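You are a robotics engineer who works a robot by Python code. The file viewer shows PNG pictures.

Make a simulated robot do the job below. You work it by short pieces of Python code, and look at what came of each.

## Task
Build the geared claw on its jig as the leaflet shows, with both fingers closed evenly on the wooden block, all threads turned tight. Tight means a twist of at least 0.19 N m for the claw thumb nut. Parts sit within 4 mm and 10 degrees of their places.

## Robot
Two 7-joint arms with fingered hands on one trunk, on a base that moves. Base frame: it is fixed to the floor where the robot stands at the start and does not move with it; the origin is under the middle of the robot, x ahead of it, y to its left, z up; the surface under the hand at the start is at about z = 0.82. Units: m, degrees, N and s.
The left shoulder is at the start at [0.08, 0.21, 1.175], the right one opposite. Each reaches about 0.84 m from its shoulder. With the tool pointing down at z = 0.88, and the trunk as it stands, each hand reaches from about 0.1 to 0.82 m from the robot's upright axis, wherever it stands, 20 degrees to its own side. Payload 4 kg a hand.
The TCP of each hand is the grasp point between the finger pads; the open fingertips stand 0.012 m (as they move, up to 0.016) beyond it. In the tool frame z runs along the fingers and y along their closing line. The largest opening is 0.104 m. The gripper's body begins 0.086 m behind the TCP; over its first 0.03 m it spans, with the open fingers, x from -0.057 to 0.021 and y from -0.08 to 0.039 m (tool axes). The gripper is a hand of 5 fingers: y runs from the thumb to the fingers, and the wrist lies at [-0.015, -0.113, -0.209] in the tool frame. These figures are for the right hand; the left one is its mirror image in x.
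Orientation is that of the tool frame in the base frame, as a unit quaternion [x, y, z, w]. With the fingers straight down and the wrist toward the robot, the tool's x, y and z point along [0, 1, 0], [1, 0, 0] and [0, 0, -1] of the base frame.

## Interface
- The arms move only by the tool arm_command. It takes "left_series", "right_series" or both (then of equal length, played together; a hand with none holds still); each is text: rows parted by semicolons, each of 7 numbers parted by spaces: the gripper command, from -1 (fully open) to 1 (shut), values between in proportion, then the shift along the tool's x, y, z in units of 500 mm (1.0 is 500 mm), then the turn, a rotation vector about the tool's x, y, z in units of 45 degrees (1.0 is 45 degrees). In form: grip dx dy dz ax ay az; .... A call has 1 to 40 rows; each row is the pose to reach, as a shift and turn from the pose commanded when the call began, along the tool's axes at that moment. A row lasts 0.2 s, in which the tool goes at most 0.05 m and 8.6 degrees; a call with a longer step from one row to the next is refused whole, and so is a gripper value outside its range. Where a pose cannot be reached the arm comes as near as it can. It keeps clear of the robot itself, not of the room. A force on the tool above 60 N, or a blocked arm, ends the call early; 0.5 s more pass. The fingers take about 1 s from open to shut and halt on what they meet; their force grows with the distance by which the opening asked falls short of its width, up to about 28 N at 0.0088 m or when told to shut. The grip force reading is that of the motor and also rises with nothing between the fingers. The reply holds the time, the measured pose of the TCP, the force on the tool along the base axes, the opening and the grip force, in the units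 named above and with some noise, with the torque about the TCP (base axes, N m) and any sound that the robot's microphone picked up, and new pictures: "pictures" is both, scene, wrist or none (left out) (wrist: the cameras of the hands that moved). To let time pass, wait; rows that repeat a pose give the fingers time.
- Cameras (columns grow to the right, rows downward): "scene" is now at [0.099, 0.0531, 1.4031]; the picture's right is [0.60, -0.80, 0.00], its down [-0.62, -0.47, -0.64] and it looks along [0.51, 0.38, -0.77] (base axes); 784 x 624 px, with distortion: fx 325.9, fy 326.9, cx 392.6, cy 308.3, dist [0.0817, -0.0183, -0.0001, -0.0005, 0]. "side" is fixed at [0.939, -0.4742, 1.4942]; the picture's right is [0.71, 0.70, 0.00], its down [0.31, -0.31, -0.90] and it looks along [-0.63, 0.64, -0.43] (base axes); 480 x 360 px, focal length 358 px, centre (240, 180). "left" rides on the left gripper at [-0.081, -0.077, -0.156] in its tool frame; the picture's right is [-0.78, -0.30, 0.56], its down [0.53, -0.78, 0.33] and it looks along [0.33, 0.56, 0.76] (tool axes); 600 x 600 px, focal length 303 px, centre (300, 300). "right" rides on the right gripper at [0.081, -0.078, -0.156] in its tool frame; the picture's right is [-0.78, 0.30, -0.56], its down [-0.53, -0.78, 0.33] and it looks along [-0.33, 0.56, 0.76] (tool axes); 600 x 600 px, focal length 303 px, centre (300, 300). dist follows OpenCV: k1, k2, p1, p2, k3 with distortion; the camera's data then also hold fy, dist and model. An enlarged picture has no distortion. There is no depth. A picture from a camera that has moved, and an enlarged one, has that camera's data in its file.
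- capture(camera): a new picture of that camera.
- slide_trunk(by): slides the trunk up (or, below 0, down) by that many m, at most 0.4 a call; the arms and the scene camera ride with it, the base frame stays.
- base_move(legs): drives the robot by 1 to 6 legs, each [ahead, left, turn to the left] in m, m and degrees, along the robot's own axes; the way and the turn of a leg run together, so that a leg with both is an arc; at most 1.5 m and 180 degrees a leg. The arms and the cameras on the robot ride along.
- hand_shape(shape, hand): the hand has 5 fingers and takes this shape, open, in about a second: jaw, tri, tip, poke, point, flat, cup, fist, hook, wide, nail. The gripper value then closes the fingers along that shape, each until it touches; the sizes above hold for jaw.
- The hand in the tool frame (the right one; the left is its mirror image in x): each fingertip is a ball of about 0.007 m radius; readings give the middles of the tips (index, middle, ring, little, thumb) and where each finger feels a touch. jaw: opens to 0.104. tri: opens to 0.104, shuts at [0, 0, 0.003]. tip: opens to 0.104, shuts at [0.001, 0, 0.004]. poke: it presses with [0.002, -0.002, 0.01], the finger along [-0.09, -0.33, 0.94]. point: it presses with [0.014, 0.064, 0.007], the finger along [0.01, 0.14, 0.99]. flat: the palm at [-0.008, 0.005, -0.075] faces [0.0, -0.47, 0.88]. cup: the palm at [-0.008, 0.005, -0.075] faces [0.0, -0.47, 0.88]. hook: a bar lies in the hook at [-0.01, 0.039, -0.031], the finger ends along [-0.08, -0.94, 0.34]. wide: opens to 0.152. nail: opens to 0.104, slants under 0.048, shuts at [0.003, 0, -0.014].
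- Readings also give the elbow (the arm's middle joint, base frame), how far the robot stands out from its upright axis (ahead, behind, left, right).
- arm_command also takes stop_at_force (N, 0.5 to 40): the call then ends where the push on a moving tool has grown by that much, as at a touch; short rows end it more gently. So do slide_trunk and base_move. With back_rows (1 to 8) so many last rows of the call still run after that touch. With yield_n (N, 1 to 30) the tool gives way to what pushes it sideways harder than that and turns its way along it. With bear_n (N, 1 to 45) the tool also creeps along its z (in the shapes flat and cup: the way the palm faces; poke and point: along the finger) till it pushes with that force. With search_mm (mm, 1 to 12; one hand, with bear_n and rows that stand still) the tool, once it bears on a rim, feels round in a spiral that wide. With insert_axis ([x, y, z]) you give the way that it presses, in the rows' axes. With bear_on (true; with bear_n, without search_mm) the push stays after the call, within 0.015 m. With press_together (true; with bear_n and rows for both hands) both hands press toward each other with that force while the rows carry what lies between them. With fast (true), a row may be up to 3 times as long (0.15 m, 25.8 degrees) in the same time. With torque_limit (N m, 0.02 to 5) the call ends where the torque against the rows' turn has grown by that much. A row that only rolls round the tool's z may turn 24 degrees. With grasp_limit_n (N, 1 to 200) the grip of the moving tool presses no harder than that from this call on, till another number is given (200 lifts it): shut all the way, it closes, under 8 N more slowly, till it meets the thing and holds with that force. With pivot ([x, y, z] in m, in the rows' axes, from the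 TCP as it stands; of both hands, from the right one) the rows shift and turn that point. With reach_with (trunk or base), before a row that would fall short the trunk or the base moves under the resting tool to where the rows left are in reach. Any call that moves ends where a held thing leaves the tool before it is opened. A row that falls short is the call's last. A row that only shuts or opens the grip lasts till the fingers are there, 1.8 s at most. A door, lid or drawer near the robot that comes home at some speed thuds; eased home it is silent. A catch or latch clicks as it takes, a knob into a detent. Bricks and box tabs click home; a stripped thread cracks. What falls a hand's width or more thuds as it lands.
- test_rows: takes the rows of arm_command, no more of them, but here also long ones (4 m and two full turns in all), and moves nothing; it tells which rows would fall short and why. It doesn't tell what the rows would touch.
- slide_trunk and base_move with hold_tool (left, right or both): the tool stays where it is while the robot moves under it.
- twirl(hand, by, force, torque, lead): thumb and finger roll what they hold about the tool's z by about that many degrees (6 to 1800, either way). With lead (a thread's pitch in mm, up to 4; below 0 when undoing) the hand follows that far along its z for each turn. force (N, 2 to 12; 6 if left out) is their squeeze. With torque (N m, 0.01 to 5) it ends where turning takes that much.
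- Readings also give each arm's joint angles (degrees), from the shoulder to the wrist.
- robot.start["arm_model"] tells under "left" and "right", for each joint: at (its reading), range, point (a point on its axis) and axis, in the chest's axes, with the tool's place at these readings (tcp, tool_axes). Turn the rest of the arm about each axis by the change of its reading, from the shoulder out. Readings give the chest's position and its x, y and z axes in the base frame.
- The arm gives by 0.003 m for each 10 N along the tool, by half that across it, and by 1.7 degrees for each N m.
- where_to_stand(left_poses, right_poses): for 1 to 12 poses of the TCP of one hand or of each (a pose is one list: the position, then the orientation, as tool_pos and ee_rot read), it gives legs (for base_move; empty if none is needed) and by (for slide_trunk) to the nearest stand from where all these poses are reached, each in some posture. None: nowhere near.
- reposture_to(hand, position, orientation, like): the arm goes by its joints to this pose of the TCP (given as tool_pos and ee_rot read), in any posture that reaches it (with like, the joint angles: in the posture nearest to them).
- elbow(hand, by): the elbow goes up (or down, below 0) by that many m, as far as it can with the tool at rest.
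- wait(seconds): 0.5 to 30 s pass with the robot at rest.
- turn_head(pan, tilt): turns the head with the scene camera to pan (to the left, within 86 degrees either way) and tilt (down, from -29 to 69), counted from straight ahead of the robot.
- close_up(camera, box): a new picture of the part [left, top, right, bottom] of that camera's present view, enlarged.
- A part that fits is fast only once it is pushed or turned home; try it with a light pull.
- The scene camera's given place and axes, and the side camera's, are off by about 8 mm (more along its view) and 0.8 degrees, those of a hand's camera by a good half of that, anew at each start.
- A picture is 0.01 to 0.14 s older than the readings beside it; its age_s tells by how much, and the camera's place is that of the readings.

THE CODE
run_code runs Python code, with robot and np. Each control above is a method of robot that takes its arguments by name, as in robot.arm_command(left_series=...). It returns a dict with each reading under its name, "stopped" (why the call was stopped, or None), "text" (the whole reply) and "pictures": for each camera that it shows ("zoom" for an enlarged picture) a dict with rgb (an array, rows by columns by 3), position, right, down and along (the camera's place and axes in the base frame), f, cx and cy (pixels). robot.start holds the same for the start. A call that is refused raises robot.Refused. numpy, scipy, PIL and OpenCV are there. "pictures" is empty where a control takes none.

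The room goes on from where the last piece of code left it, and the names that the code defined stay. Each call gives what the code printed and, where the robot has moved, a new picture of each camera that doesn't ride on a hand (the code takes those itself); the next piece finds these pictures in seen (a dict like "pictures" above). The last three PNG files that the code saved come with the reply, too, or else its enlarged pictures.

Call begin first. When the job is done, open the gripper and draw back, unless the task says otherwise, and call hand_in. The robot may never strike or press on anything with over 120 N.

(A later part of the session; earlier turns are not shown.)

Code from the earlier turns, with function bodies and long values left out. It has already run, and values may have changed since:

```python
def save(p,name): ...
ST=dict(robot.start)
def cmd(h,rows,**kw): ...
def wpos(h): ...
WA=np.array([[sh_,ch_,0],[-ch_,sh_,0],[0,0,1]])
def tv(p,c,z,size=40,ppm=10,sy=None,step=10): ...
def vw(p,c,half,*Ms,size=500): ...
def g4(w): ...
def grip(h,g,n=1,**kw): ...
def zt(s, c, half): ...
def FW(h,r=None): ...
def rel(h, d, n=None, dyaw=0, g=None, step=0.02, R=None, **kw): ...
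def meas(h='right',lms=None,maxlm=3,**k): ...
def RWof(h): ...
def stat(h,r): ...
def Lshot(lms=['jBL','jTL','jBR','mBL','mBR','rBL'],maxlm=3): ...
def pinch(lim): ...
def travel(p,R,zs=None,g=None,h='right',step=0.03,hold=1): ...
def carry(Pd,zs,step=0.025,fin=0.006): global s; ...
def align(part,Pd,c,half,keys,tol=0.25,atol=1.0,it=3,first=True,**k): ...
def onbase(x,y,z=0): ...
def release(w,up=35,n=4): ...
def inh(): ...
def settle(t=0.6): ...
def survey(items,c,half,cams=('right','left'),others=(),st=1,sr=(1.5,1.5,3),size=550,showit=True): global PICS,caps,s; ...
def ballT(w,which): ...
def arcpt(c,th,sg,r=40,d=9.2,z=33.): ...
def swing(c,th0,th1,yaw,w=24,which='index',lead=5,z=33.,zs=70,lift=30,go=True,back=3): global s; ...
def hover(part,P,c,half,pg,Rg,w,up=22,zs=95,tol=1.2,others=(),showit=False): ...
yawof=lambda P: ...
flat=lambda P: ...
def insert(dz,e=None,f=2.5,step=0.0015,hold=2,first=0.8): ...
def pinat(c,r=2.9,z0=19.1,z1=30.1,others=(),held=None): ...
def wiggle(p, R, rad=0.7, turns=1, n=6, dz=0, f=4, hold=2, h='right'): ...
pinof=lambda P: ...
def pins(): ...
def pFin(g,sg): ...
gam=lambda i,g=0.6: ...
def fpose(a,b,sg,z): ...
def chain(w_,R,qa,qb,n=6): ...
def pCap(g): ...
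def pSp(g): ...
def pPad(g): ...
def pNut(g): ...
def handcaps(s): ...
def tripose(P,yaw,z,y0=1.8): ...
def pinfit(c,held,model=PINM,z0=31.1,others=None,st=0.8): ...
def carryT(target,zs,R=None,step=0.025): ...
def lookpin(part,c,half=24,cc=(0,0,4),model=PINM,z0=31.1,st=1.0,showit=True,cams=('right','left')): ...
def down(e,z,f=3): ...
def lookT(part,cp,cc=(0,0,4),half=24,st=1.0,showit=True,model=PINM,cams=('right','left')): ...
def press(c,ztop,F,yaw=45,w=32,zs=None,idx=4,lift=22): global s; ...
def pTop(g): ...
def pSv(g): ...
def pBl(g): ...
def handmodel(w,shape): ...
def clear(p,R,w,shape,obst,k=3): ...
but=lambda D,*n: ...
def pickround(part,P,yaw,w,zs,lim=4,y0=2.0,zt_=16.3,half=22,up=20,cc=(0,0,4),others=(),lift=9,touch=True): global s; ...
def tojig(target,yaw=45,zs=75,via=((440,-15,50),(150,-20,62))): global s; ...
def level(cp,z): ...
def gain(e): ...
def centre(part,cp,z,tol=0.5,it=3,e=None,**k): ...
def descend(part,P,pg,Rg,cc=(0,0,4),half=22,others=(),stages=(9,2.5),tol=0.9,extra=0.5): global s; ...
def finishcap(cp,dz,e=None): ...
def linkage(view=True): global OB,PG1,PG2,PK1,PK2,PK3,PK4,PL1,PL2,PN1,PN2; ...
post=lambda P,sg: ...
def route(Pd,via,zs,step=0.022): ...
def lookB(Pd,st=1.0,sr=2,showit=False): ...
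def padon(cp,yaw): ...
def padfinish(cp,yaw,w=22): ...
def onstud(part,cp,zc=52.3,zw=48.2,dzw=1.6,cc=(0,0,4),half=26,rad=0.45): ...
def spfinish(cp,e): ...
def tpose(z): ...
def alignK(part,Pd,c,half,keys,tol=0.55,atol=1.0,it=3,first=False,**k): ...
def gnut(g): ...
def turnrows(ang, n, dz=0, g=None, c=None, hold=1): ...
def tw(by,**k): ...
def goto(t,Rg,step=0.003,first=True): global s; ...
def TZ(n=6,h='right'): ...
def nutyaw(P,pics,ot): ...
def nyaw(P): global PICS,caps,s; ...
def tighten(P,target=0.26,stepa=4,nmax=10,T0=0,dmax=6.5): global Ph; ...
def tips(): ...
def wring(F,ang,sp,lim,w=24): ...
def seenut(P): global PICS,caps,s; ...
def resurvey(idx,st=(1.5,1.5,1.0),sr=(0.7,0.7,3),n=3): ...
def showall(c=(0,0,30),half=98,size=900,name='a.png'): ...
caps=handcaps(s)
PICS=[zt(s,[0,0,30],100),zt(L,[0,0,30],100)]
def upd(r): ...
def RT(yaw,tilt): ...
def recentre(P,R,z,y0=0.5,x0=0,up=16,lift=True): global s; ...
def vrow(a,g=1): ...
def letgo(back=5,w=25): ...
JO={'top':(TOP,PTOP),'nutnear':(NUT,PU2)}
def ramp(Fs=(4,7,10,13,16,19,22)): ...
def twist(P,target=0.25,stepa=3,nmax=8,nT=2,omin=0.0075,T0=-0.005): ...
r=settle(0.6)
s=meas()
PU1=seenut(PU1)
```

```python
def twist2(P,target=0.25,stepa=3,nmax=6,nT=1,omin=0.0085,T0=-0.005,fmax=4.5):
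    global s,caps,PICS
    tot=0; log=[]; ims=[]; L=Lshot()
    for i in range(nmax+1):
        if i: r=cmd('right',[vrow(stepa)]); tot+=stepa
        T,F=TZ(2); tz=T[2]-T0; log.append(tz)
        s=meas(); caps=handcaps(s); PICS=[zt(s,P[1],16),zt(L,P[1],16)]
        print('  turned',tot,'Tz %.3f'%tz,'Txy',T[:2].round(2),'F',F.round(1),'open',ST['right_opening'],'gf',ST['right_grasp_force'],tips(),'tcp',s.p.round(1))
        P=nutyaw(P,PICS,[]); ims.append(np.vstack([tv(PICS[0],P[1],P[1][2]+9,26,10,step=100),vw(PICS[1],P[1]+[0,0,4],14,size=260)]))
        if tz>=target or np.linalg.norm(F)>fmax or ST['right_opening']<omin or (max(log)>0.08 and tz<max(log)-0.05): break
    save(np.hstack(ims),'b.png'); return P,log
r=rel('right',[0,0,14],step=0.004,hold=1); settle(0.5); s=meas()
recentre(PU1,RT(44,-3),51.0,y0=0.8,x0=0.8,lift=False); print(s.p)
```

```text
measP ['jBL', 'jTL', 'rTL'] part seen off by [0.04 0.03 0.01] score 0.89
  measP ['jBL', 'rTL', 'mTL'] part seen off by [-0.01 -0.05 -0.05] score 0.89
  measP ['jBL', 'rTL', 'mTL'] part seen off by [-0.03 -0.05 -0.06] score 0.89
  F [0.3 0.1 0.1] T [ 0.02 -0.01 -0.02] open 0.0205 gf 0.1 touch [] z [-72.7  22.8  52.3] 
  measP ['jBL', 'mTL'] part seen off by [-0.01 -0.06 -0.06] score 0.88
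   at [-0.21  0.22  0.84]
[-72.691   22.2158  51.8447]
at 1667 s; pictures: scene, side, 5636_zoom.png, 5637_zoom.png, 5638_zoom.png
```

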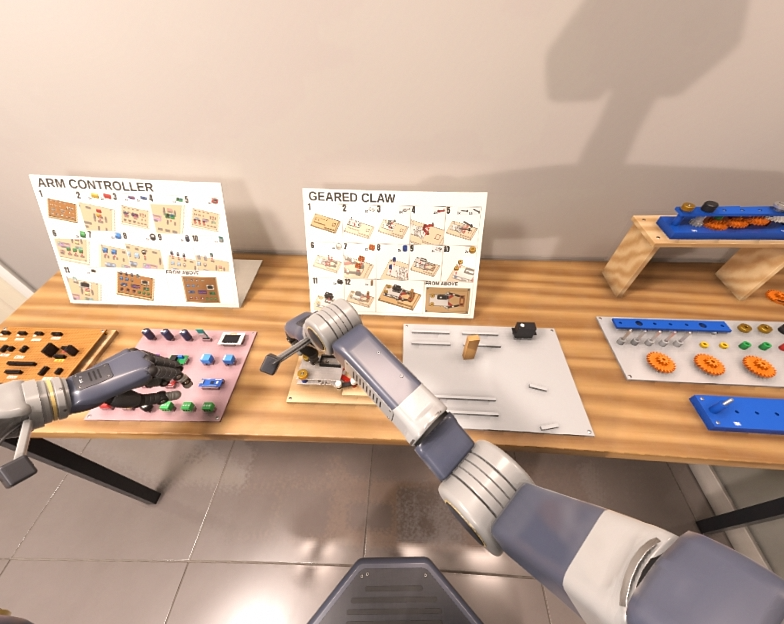

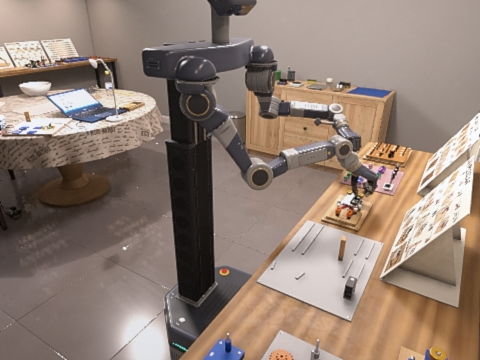

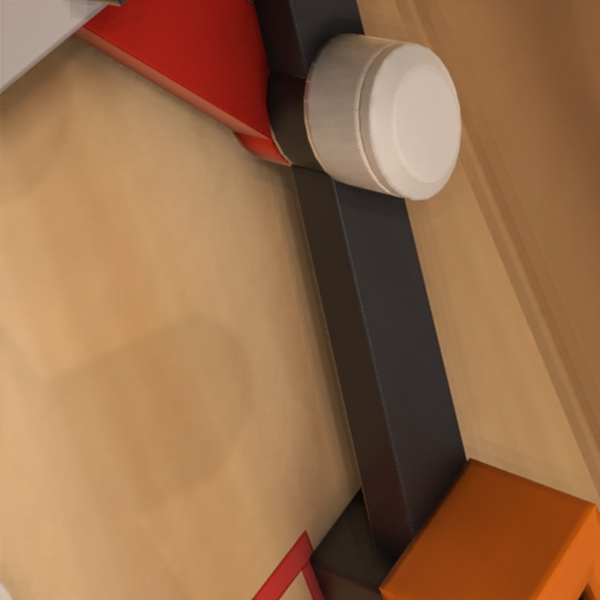

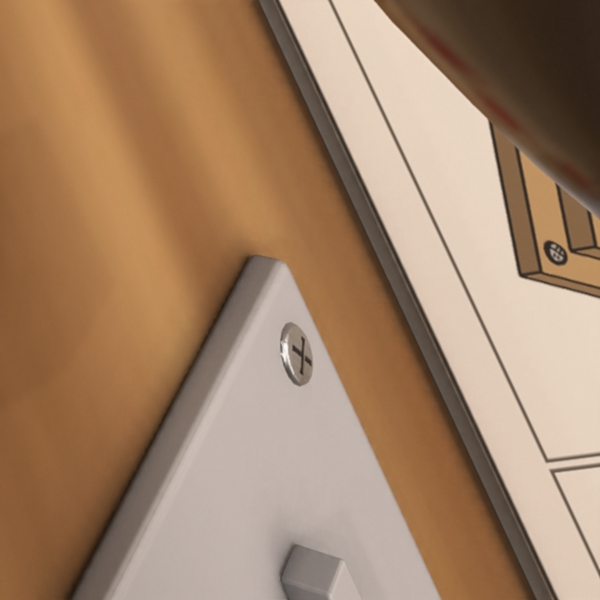

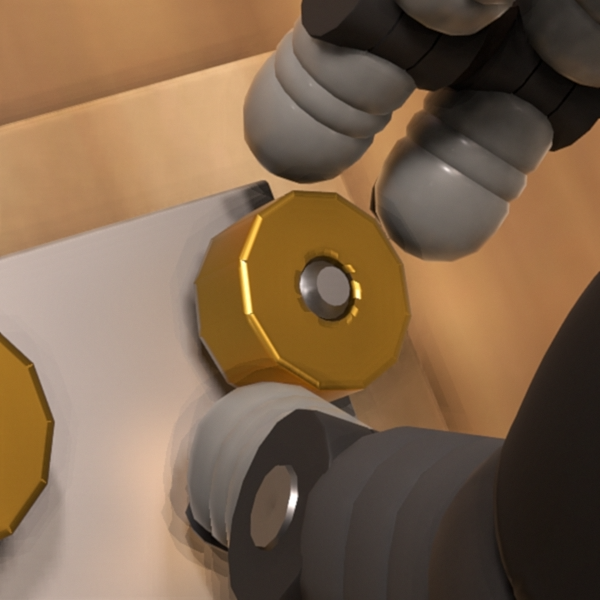

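```python
r=rel('right',[0,0,-0.5],n=1,hold=2); r=settle(0.6); stat('right',r); s=meas(); print(s.p)
ramp((4,7,10,13,16))
PU1,log=twist2(PU1,nmax=5); letgo(3 if log[-1]>0.1 else 0.01,w=21)
PU1=seenut(PU1)
```

```text
F [ 0.  -0.2  0.2] T [-0.02  0.    0.  ] open 0.0205 gf 0.1 touch [] z [-72.   22.2  51. ] 
[-72.5156  22.0899  51.4852]
    4 open 0.0124 gf 4.0 [0.3 0.  0.2] [[9.1, 13.9, 5.6], [-9.6, 14.8, 4.0], [0.2, -14.7, 3.6]]
    7 open 0.0129 gf 7.0 [0.3 0.1 0.3] [[8.5, 13.0, 3.3], [-7.9, 12.8, 2.7], [0.2, -14.7, 3.6]]
    10 open 0.0124 gf 9.8 [ 0.6  0.  -0.3] [[8.5, 13.0, 3.3], [-9.1, 13.4, 3.1], [0.0, -13.9, 3.3]]
    13 open 0.0129 gf 9.0 [ 0.8 -0.   0. ] [[8.5, 13.0, 3.3], [-9.1, 13.4, 3.1], [0.8, -14.6, 3.2]]
    16 open 0.0122 gf 11.1 [ 0.4 -0.1  0.3] [[8.5, 13.0, 3.3], [-9.1, 13.4, 3.1], [0.5, -14.3, 2.7]]
  F [ 1.2 -0.3 -0. ] T [-0.05  0.01  0.03] open 0.0117 gf 11.2 touch [(0, [7.8, 8.6, 4.1]), (1, [-7.2, 8.5, 2.3]), (4, [2.5, -8.6, 3.1])] z [-71.6  22.4  50.9] 
  turned 0 Tz 0.010 Txy [-0.01 -0.01] F [1.2 0.7 0. ] open 0.0117 gf 11.1 [[9.7, 13.0, 3.9], [-9.1, 13.4, 3.1], [0.5, -14.3, 2.7]] tcp [-72.2  22.2  51.3]
  nut [-73.77  22.41  39.47] yaw mod 30: 11.0 [0.76 0.76 0.73 0.72 0.71 0.66]
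  turned 3 Tz 0.035 Txy [-0.02 -0.01] F [0.6 1.1 0.1] open 0.0117 gf 10.8 [[9.7, 13.0, 3.9], [-9.1, 13.4, 3.1], [0.5, -14.3, 2.7]] tcp [-72.1  21.6  51.1]
  nut [-73.88  21.84  39.75] yaw mod 30: 11.0 [0.77 0.75 0.75 0.73 0.69 0.67]
  turned 6 Tz 0.050 Txy [0.02 0.01] F [ 0.8 -0.2 -0.4] open 0.0117 gf 14.5 [[10.3, 13.3, 4.1], [-8.8, 12.2, 3.8], [-0.1, -13.7, 3.4]] tcp [-72.2  21.6  51.1]
  nut [-73.88  21.99  39.62] yaw mod 30: 13.3 [0.76 0.74 0.74 0.68 0.67 0.66]
  turned 9 Tz 0.030 Txy [0.   0.04] F [-2.2  0.2  1. ] open 0.0117 gf 15.9 [[8.9, 12.9, 3.9], [-10.4, 13.2, 3.7], [1.2, -13.3, 2.3]] tcp [-72.2  21.2  50.6]
  nut [-73.83  21.9   39.73] yaw mod 30: 11.0 [0.74 0.74 0.73 0.69 0.67 0.64]
  turned 12 Tz -0.010 Txy [-0.03  0.05] F [-2.5 -2.1  1.4] open 0.0114 gf 16.0 [[8.9, 12.9, 3.9], [-10.4, 13.2, 3.7], [1.0, -12.9, 3.6]] tcp [-72.4  21.2  50.7]
  nut [-73.78  22.02  39.72] yaw mod 30: 10.6 [0.76 0.74 0.72 0.68 0.68 0.67]
  turned 15 Tz 0.025 Txy [-0. -0.] F [-2.1 -2.1  0.4] open 0.0114 gf 16.0 [[8.7, 11.8, 4.0], [-10.4, 13.2, 3.7], [0.0, -13.0, 3.2]] tcp [-72.7  20.9  50.7]
  nut [-73.83  21.97  39.74] yaw mod 30: 10.8 [0.77 0.76 0.75 0.71 0.7  0.69]
  F [-2.7 -1.9  0.4] T [0.02 0.01 0.03] open 0.0114 gf 16.2 touch [(0, [7.2, 9.4, 3.4]), (1, [-5.7, 10.8, 3.5]), (4, [-1.5, -7.8, 3.3])] z [-73.4  22.1  50.9] 
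  F [-1.  -0.3  0.5] T [-0.01 -0.02  0.02] open 0.02 gf 0.0 touch [] z [-71.2  22.9  50.9] 
  nut [-73.81  22.09  39.64] yaw mod 30: 11.0 [0.8  0.78 0.78 0.76 0.71 0.65]
[-71.78  21.96  50.77] 29.0
at 1684 s; pictures: scene, side, b.png, a.png
```

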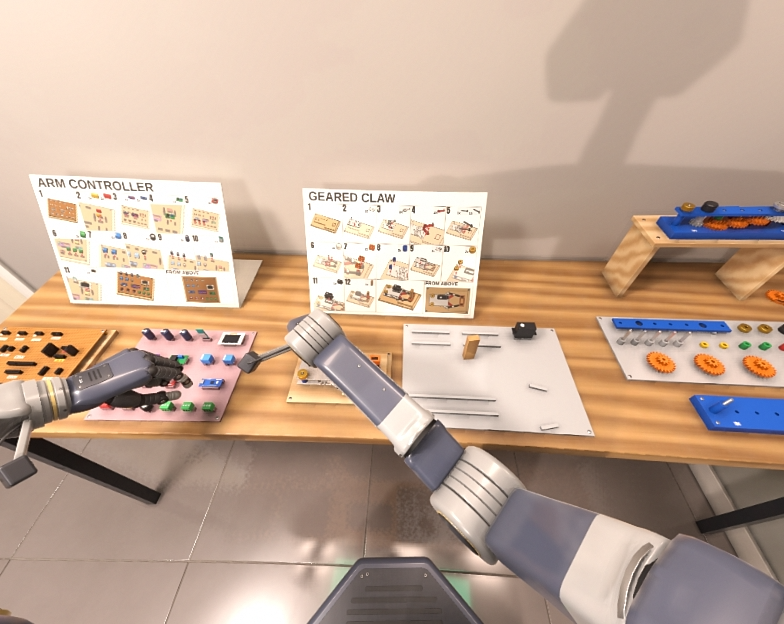

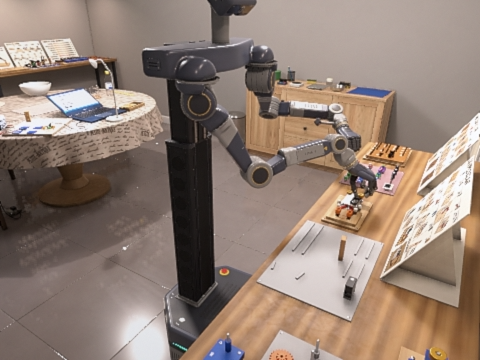

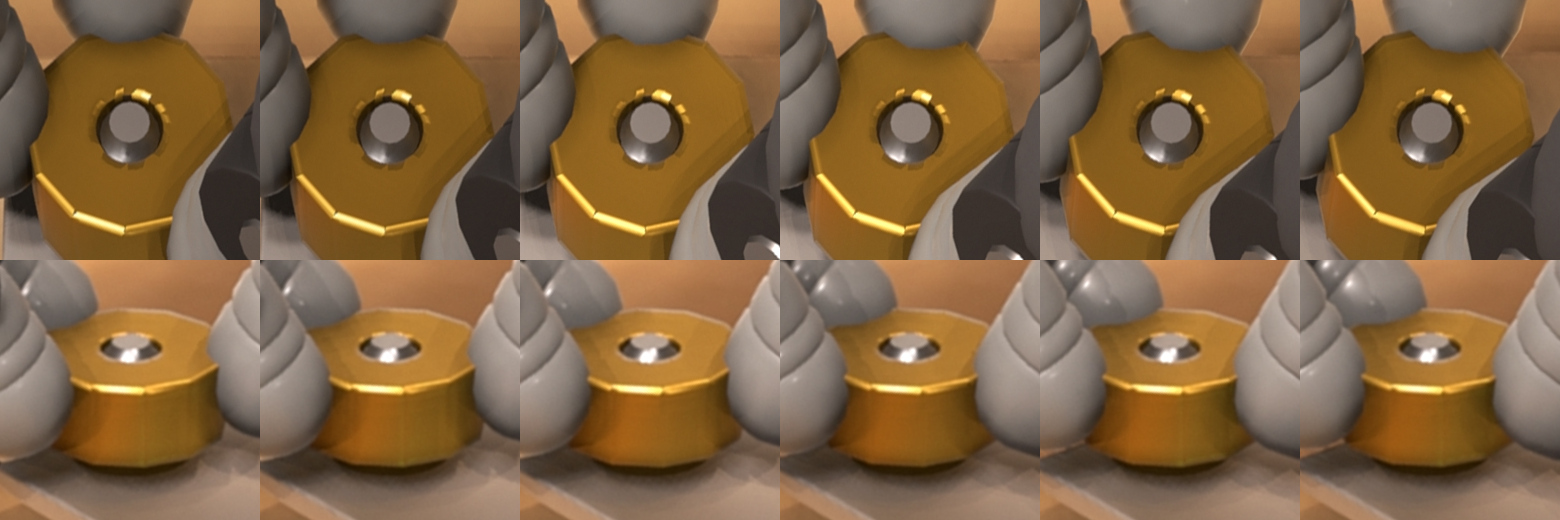

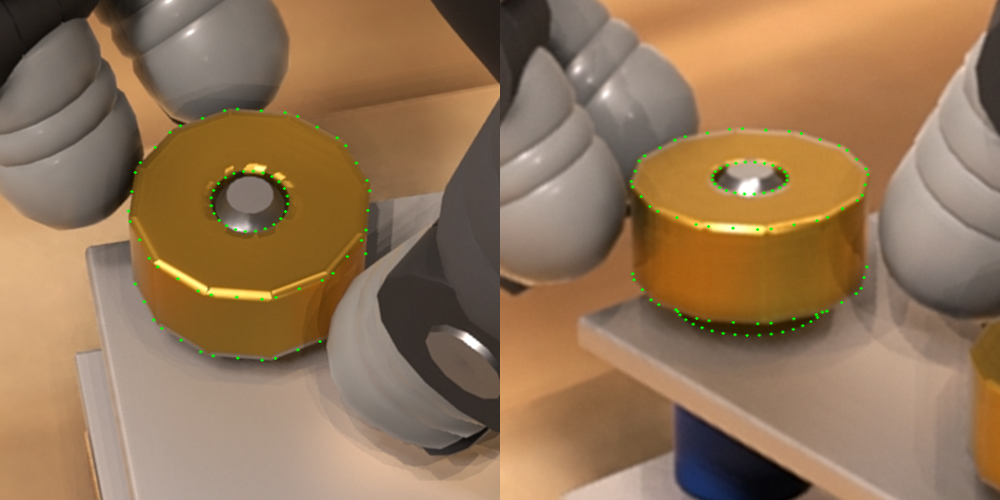

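```python
def brisk(ang=24,sp=8,lim=0.26):
    n=int(round(ang/sp)); T,F=TZ(2); print('   before Tz %.3f'%T[2],F.round(1),tips())
    r=cmd('right',[vrow(sp*k) for k in range(1,n+1)],torque_limit=max(0.05,lim-T[2])); stat('right',r); print('   tips',tips(),'yaw',round(float(np.degrees(np.arctan2(-RWof('right')[0,1],RWof('right')[1,1]))),1)); return r
recentre(PU1,RT(56,-1.5),50.7,y0=0.8,x0=0.3,lift=True); print(s.p)
ramp((4,7,10,13,16,19))
r=brisk(); tz=(np.array(r['right_ft_torque'])@WA)[2]
letgo(4 if tz>0.12 else 0.01,w=21); PU1=seenut(PU1)
```

```text
measP ['jBL'] part seen off by [ 0.21  0.04 -0.04] score 0.89
  measP ['jBL'] part seen off by [ 0.09 -0.32 -0.38] score 0.85
  measP ['jBL'] part seen off by [ 0.01 -0.08 -0.16] score 0.89
  F [ 0.1 -0.3 -0.1] T [-0.02  0.03  0.  ] open 0.02 gf 0.2 touch [] z [-71.9  22.9  52.1] 
  measP ['jBL'] part seen off by [ 0.05 -0.2  -0.23] score 0.86
   at [0.28 0.23 0.05]
[-72.6207  22.0612  50.7484]
    4 open 0.0136 gf 4.7 [-1.2 -0.   0.4] [[9.1, 14.3, 3.9], [-8.6, 14.5, 3.8], [0.4, -14.7, 2.8]]
    7 open 0.0129 gf 6.4 [-0.9  0.1 -0.1] [[9.6, 12.7, 4.4], [-8.7, 12.2, 3.1], [-0.2, -13.6, 2.5]]
    10 open 0.0111 gf 9.8 [-0.8 -0.2 -0.3] [[8.9, 13.4, 5.5], [-8.4, 13.3, 3.9], [0.2, -14.7, 3.3]]
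    13 open 0.0126 gf 13.2 [-1.2 -0.3 -0.2] [[9.8, 13.1, 3.7], [-8.2, 13.0, 3.0], [-1.3, -14.4, 1.7]]
    16 open 0.0132 gf 16.5 [-0.6 -0.4  0.1] [[9.0, 11.1, 3.5], [-8.7, 12.6, 2.4], [-1.3, -14.4, 1.7]]
    19 open 0.0115 gf 18.5 [ 0.1 -0.3 -0.2] [[9.4, 12.3, 3.8], [-8.1, 12.0, 3.8], [-1.3, -14.4, 1.7]]
  F [-0.3 -0.5  0.1] T [ 0.02 -0.01  0.  ] open 0.0115 gf 19.0 touch [(0, [6.0, 9.6, 3.9]), (1, [-4.7, 8.5, 4.6]), (4, [-0.1, -9.1, 1.7])] z [-72.2  22.9  52.3] 
   before Tz 0.015 [-0.2 -0.4 -0.4] [[9.4, 12.3, 3.8], [-8.1, 12.0, 3.8], [-1.3, -14.4, 1.7]]
  F [0.  0.1 0.5] T [0.02 0.07 0.13] open 0.0114 gf 19.1 touch [(0, [6.7, 8.5, 4.2]), (1, [-6.9, 9.0, 4.8]), (4, [-2.8, -8.6, 2.2])] z [-73.5  22.1  50.4] 
   tips [[8.9, 12.3, 4.0], [-9.0, 14.0, 3.5], [-4.9, -13.1, 1.6]] yaw 31.7
  F [3.5 1.  0.2] T [-0.02  0.03  0.07] open 0.0108 gf 19.5 touch [(0, [6.6, 9.9, 4.1]), (1, [-5.6, 7.5, 4.7]), (4, [-0.1, -8.0, 2.5])] z [-71.   23.7  51.3] 
  F [ 0.6  0.3 -0. ] T [-0.01  0.02 -0.01] open 0.0201 gf 0.1 touch [] z [-72.2  23.3  51.5] 
  nut [-74.13  21.82  39.52] yaw mod 30: 12.7 [0.79 0.78 0.77 0.75 0.67 0.66]
[-72.48  22.02  51.63] 35.9
at 1703 s; pictures: scene, side, a.png
```

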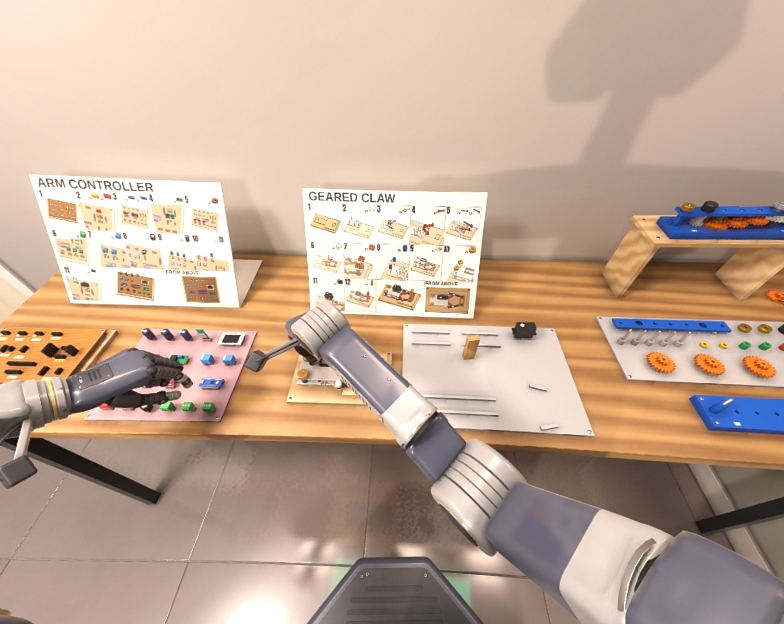

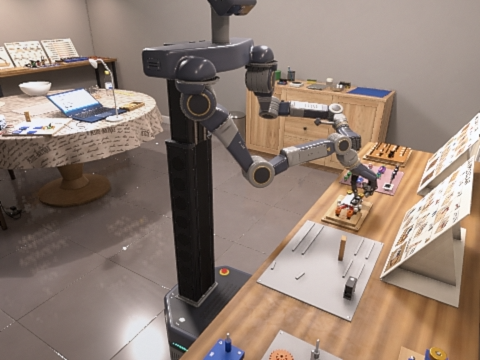

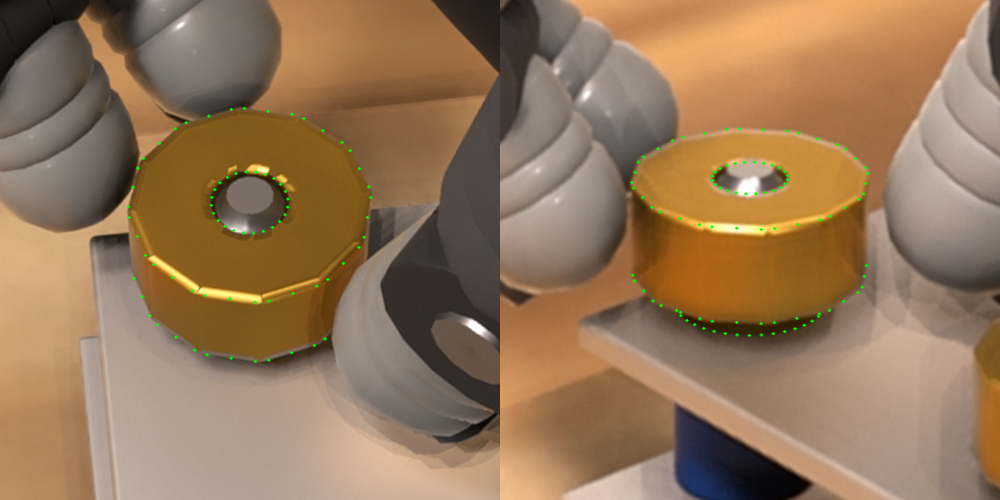

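```python
recentre(PU1,RT(60,-1.5),50.9,y0=0.8,x0=0.3,lift=True); print(s.p)
ramp((4,8,12,16,20,24))
r=brisk(30,10,0.21); tz=(np.array(r['right_ft_torque'])@WA)[2]
for i in range(3): print(TZ(1)[0].round(3),ST['clock'])
letgo(4 if tz>0.12 else 0.01,w=21); PU1=seenut(PU1)
```

```text
measP ['jBL', 'jTL'] part seen off by [ 0.11  0.02 -0.02] score 0.90
  measP ['jBL'] part seen off by [ 0.08  0.08 -0.01] score 0.89
  measP ['jBL'] part seen off by [-0.07 -0.13 -0.19] score 0.86
  F [-0.2 -0.1  0.1] T [0.01 0.01 0.02] open 0.0201 gf 0.1 touch [] z [-73.1  22.8  50.6] 
  measP ['jBL'] part seen off by [0.18 0.13 0.05] score 0.88
   at [ 0.33 -0.14  0.38]
[-72.8721  21.4926  51.2811]
    4 open 0.0134 gf 3.3 [-0.3 -0.1  0.4] [[8.6, 13.3, 3.0], [-9.4, 14.0, 4.4], [0.8, -15.4, 3.5]]
    8 open 0.0127 gf 5.7 [-0.9 -0.1  0.7] [[8.6, 13.3, 3.0], [-8.7, 13.4, 4.1], [0.8, -15.4, 3.5]]
    12 open 0.0121 gf 8.5 [-0.4  0.2  0.8] [[8.6, 13.3, 3.0], [-8.7, 13.4, 4.1], [-0.1, -12.7, 3.4]]
    16 open 0.0124 gf 10.9 [-0.1 -0.2  0.6] [[9.1, 11.8, 3.9], [-8.8, 13.0, 3.1], [-0.1, -12.7, 3.4]]
    20 open 0.0118 gf 14.4 [ 0.4 -0.4 -0. ] [[9.6, 12.0, 3.6], [-8.8, 13.0, 3.1], [-0.7, -12.7, 3.1]]
    24 open 0.0123 gf 16.6 [ 0.8 -0.4  0.1] [[9.1, 12.1, 4.0], [-10.5, 11.5, 2.7], [-0.4, -12.4, 1.2]]
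  F [ 0.5 -0.6 -0.2] T [ 0.01 -0.02  0.  ] open 0.0122 gf 16.6 touch [(0, [5.5, 8.8, 4.3]), (1, [-7.0, 8.9, 3.0]), (4, [-0.6, -7.8, 1.4])] z [-72.6  22.   49.7] 
   before Tz 0.015 [ 0.5 -1.7 -0.1] [[9.1, 12.1, 4.0], [-10.5, 11.5, 2.7], [-0.4, -12.4, 1.2]]
  F [-3.1 -0.5 -0.1] T [0.05 0.06 0.14] open 0.0101 gf 23.6 touch [(0, [5.6, 6.8, 3.7]), (1, [-7.0, 9.3, 4.3]), (4, [-4.0, -9.0, 2.6])] z [-74.7  21.9  51.4] 
   tips [[8.9, 11.2, 4.3], [-8.3, 12.8, 3.6], [-6.9, -12.3, 2.2]] yaw 30.3
[-0.007  0.012  0.17 ] 1717.5
[0.021 0.046 0.22 ] 1717.9
[0.036 0.022 0.17 ] 1718.3
  F [ 2.7  2.1 -0.6] T [0.03 0.04 0.18] open 0.0097 gf 23.6 touch [(0, [7.3, 8.4, 3.3]), (1, [-3.4, 8.8, 6.3]), (4, [1.2, -8.6, 2.0])] z [-72.2  23.8  51.1] 
  F [ 0.8  0.4 -0.3] T [ 0.02  0.01 -0.02] open 0.0215 gf 0.0 touch [] z [-72.2  22.9  52.1] 
  nut [-74.11  21.89  39.46] yaw mod 30: 11.3 [0.81 0.79 0.78 0.77 0.69 0.66]
[-72.62  21.57  51.66] 34.1
at 1722 s; pictures: scene, side, a.png
```

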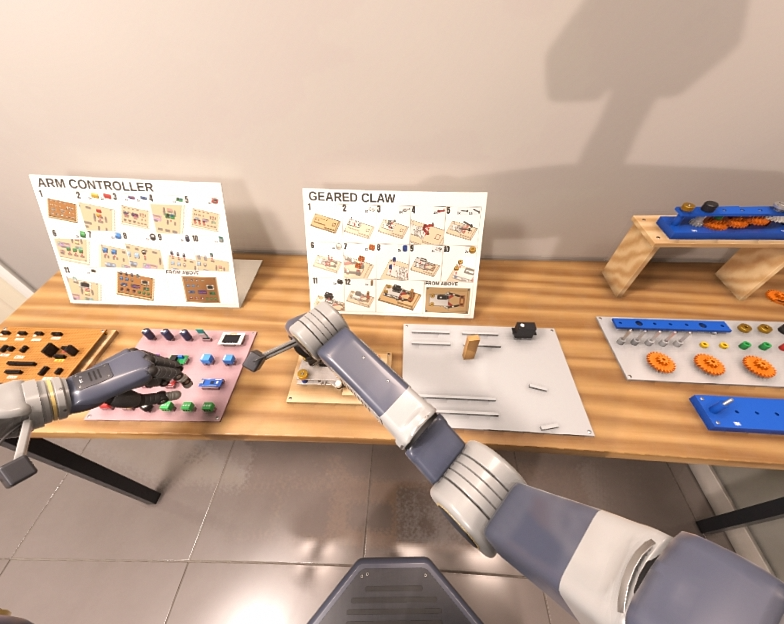

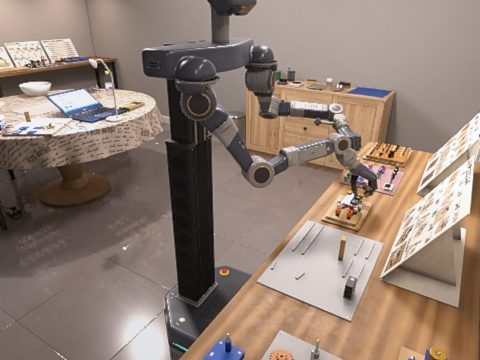

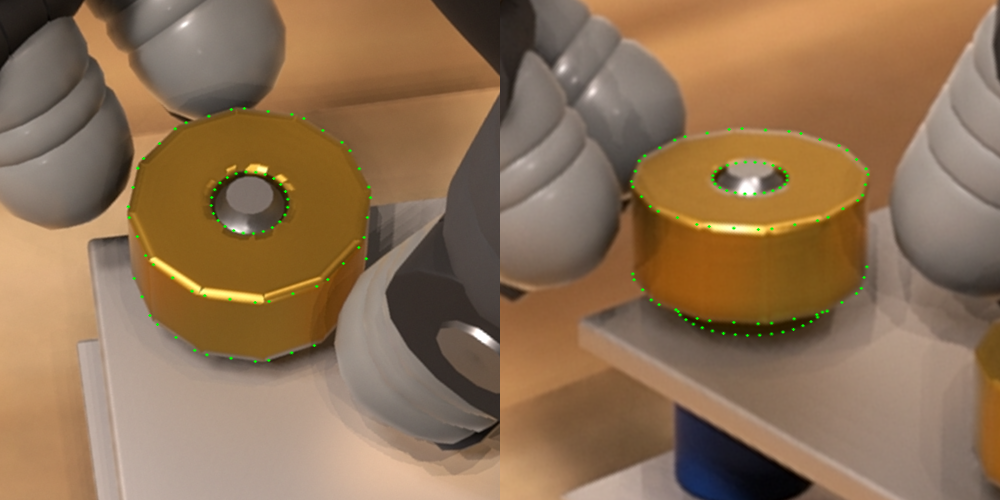

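```python
recentre(PU1,RT(61,-1.5),50.7,y0=0.8,x0=0.0,lift=True); print(s.p)
ramp((4,8,11,14))
tot=0
for a in (18,7,7,5,5):
    n=max(1,int(np.ceil(a/9))); r=cmd('right',[vrow(a*k/n) for k in range(1,n+1)]); tot+=a; t1=(np.array(r['right_ft_torque'])@WA)[2]; T,F=TZ(1)
    print('  turned',tot,'Tz %.2f %.2f'%(t1,T[2]),'F',F.round(1),'open',ST['right_opening'],'gf',ST['right_grasp_force'],tips(),wpos('right').round(1))
    if (t1+T[2])/2>0.24 or np.linalg.norm(F)>6.5 or ST['right_opening']<0.008 or abs(tips()[2][0])>9: break
print(TZ(3))
letgo(5 if T[2]>0.12 else 0.01,w=20); PU1=seenut(PU1)
```

```text
measP ['jBL', 'jTL'] part seen off by [ 0.01 -0.01 -0.02] score 0.88
  measP ['jBL', 'jTL'] part seen off by [-0.04 -0.09 -0.07] score 0.88
  measP ['jBL', 'jTL'] part seen off by [ 0.01 -0.04 -0.05] score 0.89
  F [-0.1 -0.1  0. ] T [-0.02 -0.01 -0.02] open 0.0216 gf 0.0 touch [] z [-72.9  22.6  51. ] 
  measP ['jBL', 'jTL'] part seen off by [ 0.04 -0.02 -0.03] score 0.89
   at [ 0.35  0.1  -0.41]
[-72.9727  21.5506  50.2867]
    4 open 0.0142 gf 3.3 [-0.2  0.2  0.5] [[7.9, 14.5, 4.3], [-9.3, 13.9, 4.5], [0.3, -15.2, 2.8]]
    8 open 0.0143 gf 5.7 [-0.8  0.3  0.1] [[8.9, 14.9, 4.6], [-9.3, 13.9, 4.5], [-0.7, -14.0, 2.8]]
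    11 open 0.0137 gf 7.9 [-0.6  0.5  0.2] [[9.1, 13.1, 4.8], [-9.2, 12.7, 3.7], [-0.7, -14.0, 2.8]]
    14 open 0.0138 gf 10.0 [-0.2 -0.1 -0. ] [[9.1, 13.1, 4.8], [-8.6, 13.9, 2.5], [-0.7, -14.0, 2.8]]
  F [ 0.   0.1 -0.1] T [-0.01  0.    0.04] open 0.0131 gf 9.8 touch [(0, [5.1, 9.8, 4.2]), (1, [-6.5, 9.5, 3.8]), (4, [0.2, -7.9, 2.8])] z [-72.8  22.7  50.9] 
  turned 18 Tz 0.10 0.12 F [-0.7 -0.4  0. ] open 0.0122 gf 13.4 [[9.4, 12.0, 4.8], [-8.7, 13.2, 3.5], [-3.1, -13.1, 2.2]] [-73.   21.   50.9]
  turned 25 Tz 0.12 0.09 F [ 1.2  0.4 -0.4] open 0.012 gf 13.9 [[9.6, 13.0, 4.3], [-9.6, 13.7, 3.0], [-3.2, -13.1, 2.6]] [-72.6  21.5  49.4]
  turned 32 Tz 0.14 0.12 F [4.1 1.4 0.1] open 0.0121 gf 14.0 [[9.6, 13.0, 4.3], [-9.5, 12.6, 3.2], [-2.8, -13.1, 1.4]] [-71.7  21.8  50.7]
  turned 37 Tz 0.04 0.07 F [2.  0.  0.5] open 0.0119 gf 13.9 [[9.9, 11.8, 3.7], [-9.5, 12.6, 3.2], [3.8, -13.4, 2.8]] [-73.2  21.3  50.4]
  turned 42 Tz 0.08 0.07 F [-0.9 -0.6  0.4] open 0.012 gf 14.3 [[10.5, 12.3, 2.8], [-9.5, 12.6, 3.2], [1.5, -12.6, 3.0]] [-72.7  21.5  51. ]
(array([-0.0088, -0.0082,  0.0267]), array([-0.292 , -0.7869, -0.2333]))
  F [-1.  -0.7  0.3] T [-0.02  0.01  0.02] open 0.0119 gf 9.6 touch [(0, [6.2, 9.2, 4.1]), (1, [-5.8, 10.2, 4.3]), (4, [0.8, -7.9, 3.7])] z [-72.5  21.5  51.2] 
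  F [-0.2 -0.  -0.2] T [-0.01  0.02 -0.01] open 0.0192 gf 0.0 touch [] z [-72.8  21.7  51.5] 
  nut [-73.82  22.08  39.49] yaw mod 30: 12.0 [0.79 0.78 0.76 0.73 0.72 0.65]
[-73.62  21.18  50.96] 18.9
at 1743 s; pictures: scene, side, a.png
```

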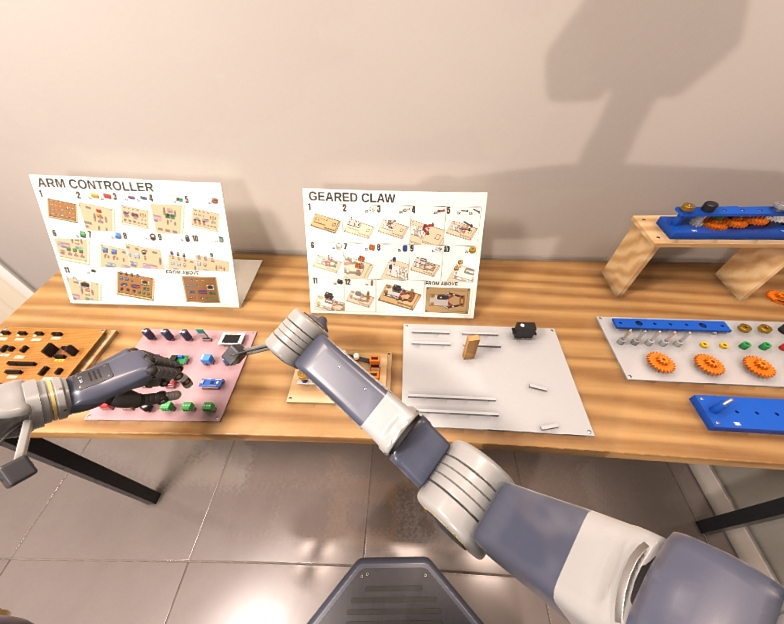

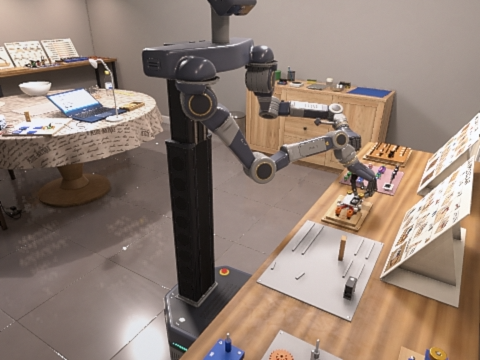

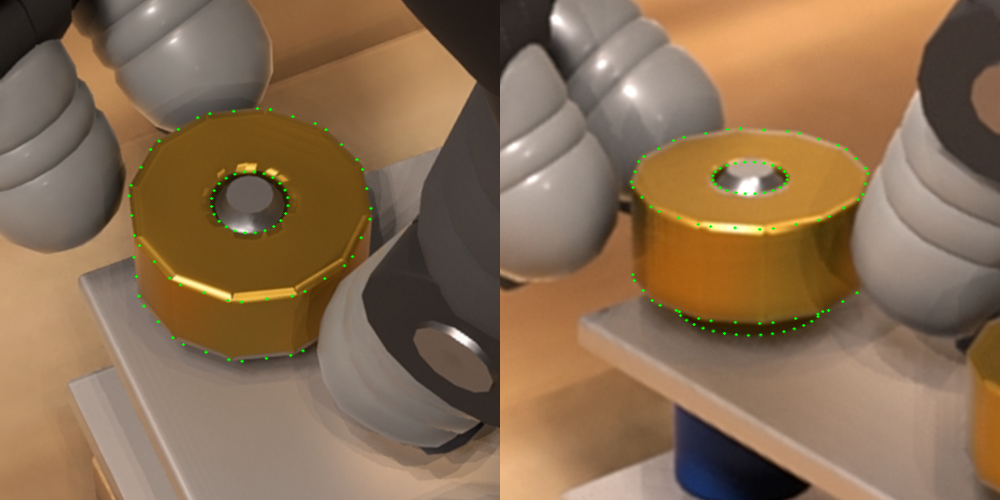

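```python
def twist3(target=0.25,steps=(3,)*8,omin=0.0075,T0=-0.005,fmax=6.5):
    tot=0; log=[]
    for a in steps:
        r=cmd('right',[vrow(a)]); tot+=a; t1=(np.array(r['right_ft_torque'])@WA)[2]
        T,F=TZ(2); tz=(T[2]*2+t1)/3-T0; log.append(tz)
        print('  turned',tot,'Tz %.3f'%tz,'Txy',T[:2].round(2),'F',F.round(1),'open',ST['right_opening'],'gf',ST['right_grasp_force'],tips(),wpos('right').round(1),r['stopped'] or '')
        if tz>=target or np.linalg.norm(F)>fmax or ST['right_opening']<omin or (max(log)>0.1 and tz<max(log)-0.04): break
    return log
recentre(PU1,RT(62,-2.5),51.0,y0=0.9,x0=-0.2,lift=True); print(s.p)
ramp((4,8,12,16,19,22,25))
log=twist3(); letgo(4 if log[-1]>0.1 else 0.01,w=20); PU1=seenut(PU1)
```

```text
measP ['jBL', 'jTL'] part seen off by [ 0.06 -0.01 -0.03] score 0.89
  measP ['jBL', 'jTL'] part seen off by [ 0.13  0.04 -0.01] score 0.90
  measP ['jBL', 'jTL'] part seen off by [ 0.09  0.04 -0.01] score 0.87
  F [-0.1  0.1  1.4] T [-0.01 -0.01  0.02] open 0.0191 gf 0.1 touch [] z [-72.7  22.   50.4] 
  measP ['jBL', 'jTL'] part seen off by [0.13 0.07 0.01] score 0.88
   at [ 0.33  0.42 -0.45]
[-72.6462  21.8371  50.5527]
    4 open 0.0138 gf 4.1 [-0.5 -0.1  0.8] [[8.5, 13.1, 4.3], [-8.2, 14.1, 4.2], [0.0, -14.4, 3.3]]
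    8 open 0.0134 gf 8.0 [-0.6 -0.4  0.5] [[8.5, 13.1, 4.3], [-8.8, 13.2, 3.5], [-0.5, -13.8, 2.7]]
    12 open 0.0128 gf 11.7 [ 0.1 -1.2 -0.1] [[8.5, 13.1, 4.3], [-8.8, 13.2, 3.5], [-0.3, -12.9, 2.0]]
    16 open 0.0124 gf 16.7 [ 0.2 -1.4  0.2] [[8.5, 13.1, 4.3], [-8.8, 13.2, 3.5], [-0.3, -12.9, 2.0]]
    19 open 0.0115 gf 19.0 [ 0.4 -1.4 -0.2] [[9.2, 12.6, 4.2], [-8.8, 13.2, 3.5], [-1.5, -13.0, 3.2]]
    22 open 0.0111 gf 22.2 [ 0.5 -1.4  0.3] [[9.2, 12.6, 4.2], [-10.0, 11.7, 3.4], [-0.3, -12.7, 2.0]]
    25 open 0.009 gf 24.8 [ 0.8 -1.9 -0. ] [[10.1, 8.5, 3.0], [-9.6, 11.1, 2.0], [-0.2, -9.0, 0.7]]
  F [ 0.5 -2.9  0.2] T [-0.05  0.05 -0.04] open 0.009 gf 24.9 touch [(0, [7.6, 5.7, 2.3]), (1, [-8.1, 8.7, 4.5]), (4, [-1.1, -6.6, 0.9])] z [-70.7  21.1  49. ] 
  turned 3 Tz -0.005 Txy [-0.04  0.02] F [ 0.3 -2.5 -0.6] open 0.0087 gf 24.4 [[9.9, 8.0, 2.7], [-10.0, 10.3, 3.4], [-2.1, -8.4, 1.4]] [-70.8  20.9  49. ] 
  turned 6 Tz 0.018 Txy [-0.03 -0.02] F [ 1.9 -1.4 -0.2] open 0.0083 gf 25.3 [[9.8, 7.6, 3.2], [-10.6, 10.2, 2.6], [-0.8, -9.9, 0.5]] [-71.6  22.1  49.7] 
  turned 9 Tz 0.095 Txy [-0.05  0.01] F [ 3.1 -2.3 -0.8] open 0.0079 gf 25.6 [[10.1, 7.5, 3.0], [-9.6, 9.1, 2.6], [-1.9, -9.2, 0.8]] [-72.   22.5  49.3] 
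  turned 12 Tz 0.105 Txy [-0.06 -0.02] F [ 3.6 -2.7  0. ] open 0.0083 gf 25.4 [[8.8, 8.2, 1.9], [-9.6, 9.1, 2.6], [-1.9, -9.2, 0.8]] [-72.   21.9  49.4] 
  turned 15 Tz 0.108 Txy [-0.1  -0.04] F [ 2.1 -3.5  0. ] open 0.0085 gf 25.4 [[7.8, 7.6, 2.7], [-9.3, 10.3, 3.8], [-0.9, -9.5, 2.2]] [-71.8  21.2  50.7] 
  turned 18 Tz 0.135 Txy [-0.02 -0.09] F [ 2.5 -1.  -0.6] open 0.0079 gf 25.1 [[8.2, 9.1, 3.5], [-6.7, 9.6, 2.6], [-0.9, -9.5, 2.2]] [-71.6  21.9  50.3] 
  turned 21 Tz 0.182 Txy [-0.04 -0.02] F [ 2.1 -2.8 -0.8] open 0.0088 gf 24.5 [[8.3, 8.3, 2.9], [-12.7, 9.7, 2.2], [-0.9, -9.5, 2.2]] [-72.6  21.3  51.6] 
  turned 24 Tz 0.202 Txy [-0.09  0.01] F [ 3.9 -4.8  0.2] open 0.0078 gf 25.4 [[7.9, 9.3, 4.0], [-9.9, 8.7, 0.8], [0.3, -9.0, 2.3]] [-71.7  21.3  50.2] 
  F [ 3.6 -3.4 -0.8] T [-0.11 -0.03  0.12] open 0.0077 gf 25.0 touch [(0, [7.4, 9.6, 4.2]), (1, [-7.5, 7.8, 5.2]), (4, [1.1, -7.7, 2.6])] z [-71.8  21.5  50.5] 
  F [ 0.3 -0.6 -0.6] T [0.   0.   0.02] open 0.0214 gf 0.0 touch [] z [-72.6  22.3  51.7] 
  nut [-74.35  21.81  39.45] yaw mod 30: 29.1 [0.79 0.78 0.78 0.73 0.69 0.63]
[-72.97  22.3   51.88] 41.9
at 1772 s; pictures: scene, side, a.png
```

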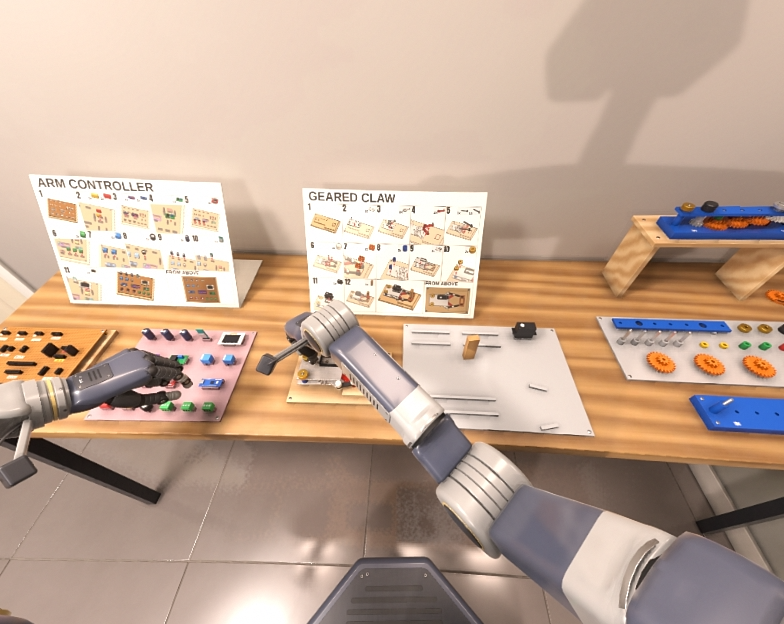

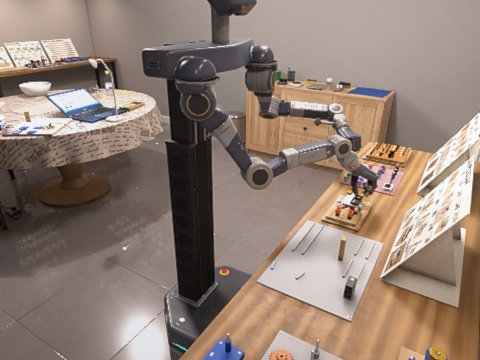

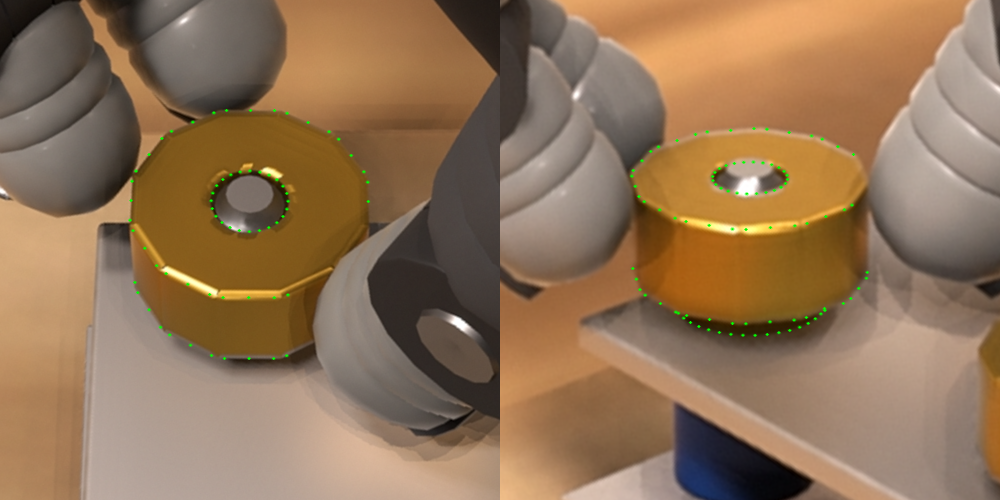

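```python
r=grip('right',g4(30),3); r=grip('right',g4(19.5),3) if 0 else r
print(ST['right_opening'])
r=rel('right',[0,0,18],step=0.004,hold=1); r=grip('right',g4(19.5),4); settle(0.5); s=meas(); print(ST['right_opening'])
print(clear(np.r_[PU1[1][:2],51.2],RT(66,-3),19.5,'tri',JO))
recentre(PU1,RT(66,-3),51.3,y0=0.9,x0=0.0,lift=False); print(s.p)
ramp((4,7,10,13,16,19,22))
log=twist3(); letgo(4 if log[-1]>0.1 else 0.01,w=20); PU1=seenut(PU1)
```

```text
0.0308
0.0195
[('top', 0.7), ('nutnear', 13.7)]
  measP ['jBL', 'jTL'] part seen off by [ 0.06  0.03 -0.01] score 0.91
  measP ['jBL', 'jTL'] part seen off by [0.08 0.09 0.02] score 0.91
  measP ['jBL', 'jTL'] part seen off by [ 0.03  0.01 -0.02] score 0.88
  F [ 0.4 -0.3 -0.2] T [-0.03  0.01  0.03] open 0.0195 gf 0.1 touch [] z [-72.5  22.9  50. ] 
  measP ['jBL'] part seen off by [-0.02 -0.01 -0.  ] score 0.89
   at [-0.15  0.12 -0.7 ]
[-73.5038  21.4878  50.605 ]
    4 open 0.0133 gf 3.7 [-0.7  0.3  0.4] [[8.7, 13.0, 3.7], [-8.5, 14.7, 3.4], [-0.8, -14.1, 3.4]]
    7 open 0.0126 gf 7.3 [-0.6 -0.2  0.2] [[9.4, 11.6, 4.1], [-9.4, 14.3, 3.9], [1.0, -15.3, 3.6]]
    10 open 0.0107 gf 10.0 [-0.7 -0.3 -0.2] [[9.4, 11.6, 4.1], [-8.2, 13.0, 4.3], [1.0, -15.3, 3.6]]
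    13 open 0.0107 gf 13.1 [-0.2 -1.   0.1] [[9.4, 11.6, 4.1], [-9.8, 12.9, 4.0], [0.3, -14.4, 2.3]]
    16 open 0.0101 gf 16.0 [ 0.3 -0.4  0.3] [[8.8, 9.7, 4.7], [-9.0, 12.1, 3.2], [1.2, -11.3, 1.6]]
    19 open 0.0096 gf 19.4 [ 0.1 -1.   0.2] [[8.8, 9.7, 4.7], [-9.0, 12.1, 3.2], [1.2, -11.3, 1.6]]
    22 open 0.0086 gf 21.8 [-0.4 -1.  -0.3] [[7.8, 10.1, 4.1], [-9.5, 12.0, 2.7], [1.3, -11.2, 1.8]]
  F [-0.5 -2.2 -0.1] T [-0.03  0.02 -0.02] open 0.0086 gf 21.7 touch [(0, [7.1, 7.7, 3.9]), (1, [-7.1, 9.8, 5.0]), (4, [0.2, -8.1, 3.2])] z [-73.2  21.   50. ] 
  turned 3 Tz -0.025 Txy [-0.02  0.02] F [ 0.7 -1.  -0.1] open 0.0085 gf 21.7 [[7.8, 10.1, 4.1], [-10.5, 11.9, 2.9], [0.1, -11.0, 2.0]] [-73.   20.9  50.4] 
  turned 6 Tz -0.008 Txy [-0.04 -0.01] F [ 0.7 -2.8  0.4] open 0.0085 gf 21.6 [[7.8, 10.1, 4.1], [-10.5, 11.9, 2.9], [-0.6, -10.7, 1.5]] [-73.1  21.2  50.1] 
  turned 9 Tz 0.002 Txy [-0.02 -0.  ] F [-0.2 -2.7  0.2] open 0.0085 gf 22.2 [[8.3, 8.9, 3.9], [-10.5, 11.9, 2.9], [-0.6, -10.7, 1.5]] [-73.1  20.6  50.4] 
  turned 12 Tz 0.008 Txy [-0.02  0.02] F [-0.  -2.7 -0.2] open 0.0079 gf 22.8 [[8.3, 8.9, 3.9], [-9.4, 12.4, 4.0], [-1.8, -12.1, 2.6]] [-72.8  21.9  50.1] 
  turned 15 Tz 0.025 Txy [ 0.01 -0.04] F [ 0.8 -2.1  0.2] open 0.0079 gf 22.2 [[8.3, 8.9, 3.9], [-9.4, 12.4, 4.0], [-2.0, -11.2, 2.7]] [-72.9  21.6  50. ] 
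  turned 18 Tz 0.098 Txy [-0.03  0.01] F [-0.6 -1.1 -0.4] open 0.0071 gf 21.8 [[7.9, 8.9, 3.1], [-7.5, 12.1, 3.7], [-1.0, -11.7, 2.8]] [-73.7  20.7  51.1] 
  F [ 0.7 -1.1  0. ] T [-0.04  0.01  0.08] open 0.0072 gf 21.8 touch [(0, [6.8, 7.6, 2.6]), (1, [-6.3, 10.2, 5.2]), (4, [-0.6, -8.8, 3.3])] z [-73.7  20.7  51.1] 
  F [-0.4 -0.3 -0.3] T [-0.    0.03 -0.05] open 0.0209 gf 0.1 touch [] z [-73.   21.7  50.5] 
  nut [-73.81  21.97  39.49] yaw mod 30: 26.7 [0.76 0.75 0.74 0.72 0.67 0.63]
[-73.83  21.51  50.53] 48.1
at 1801 s; pictures: scene, side, a.png
```

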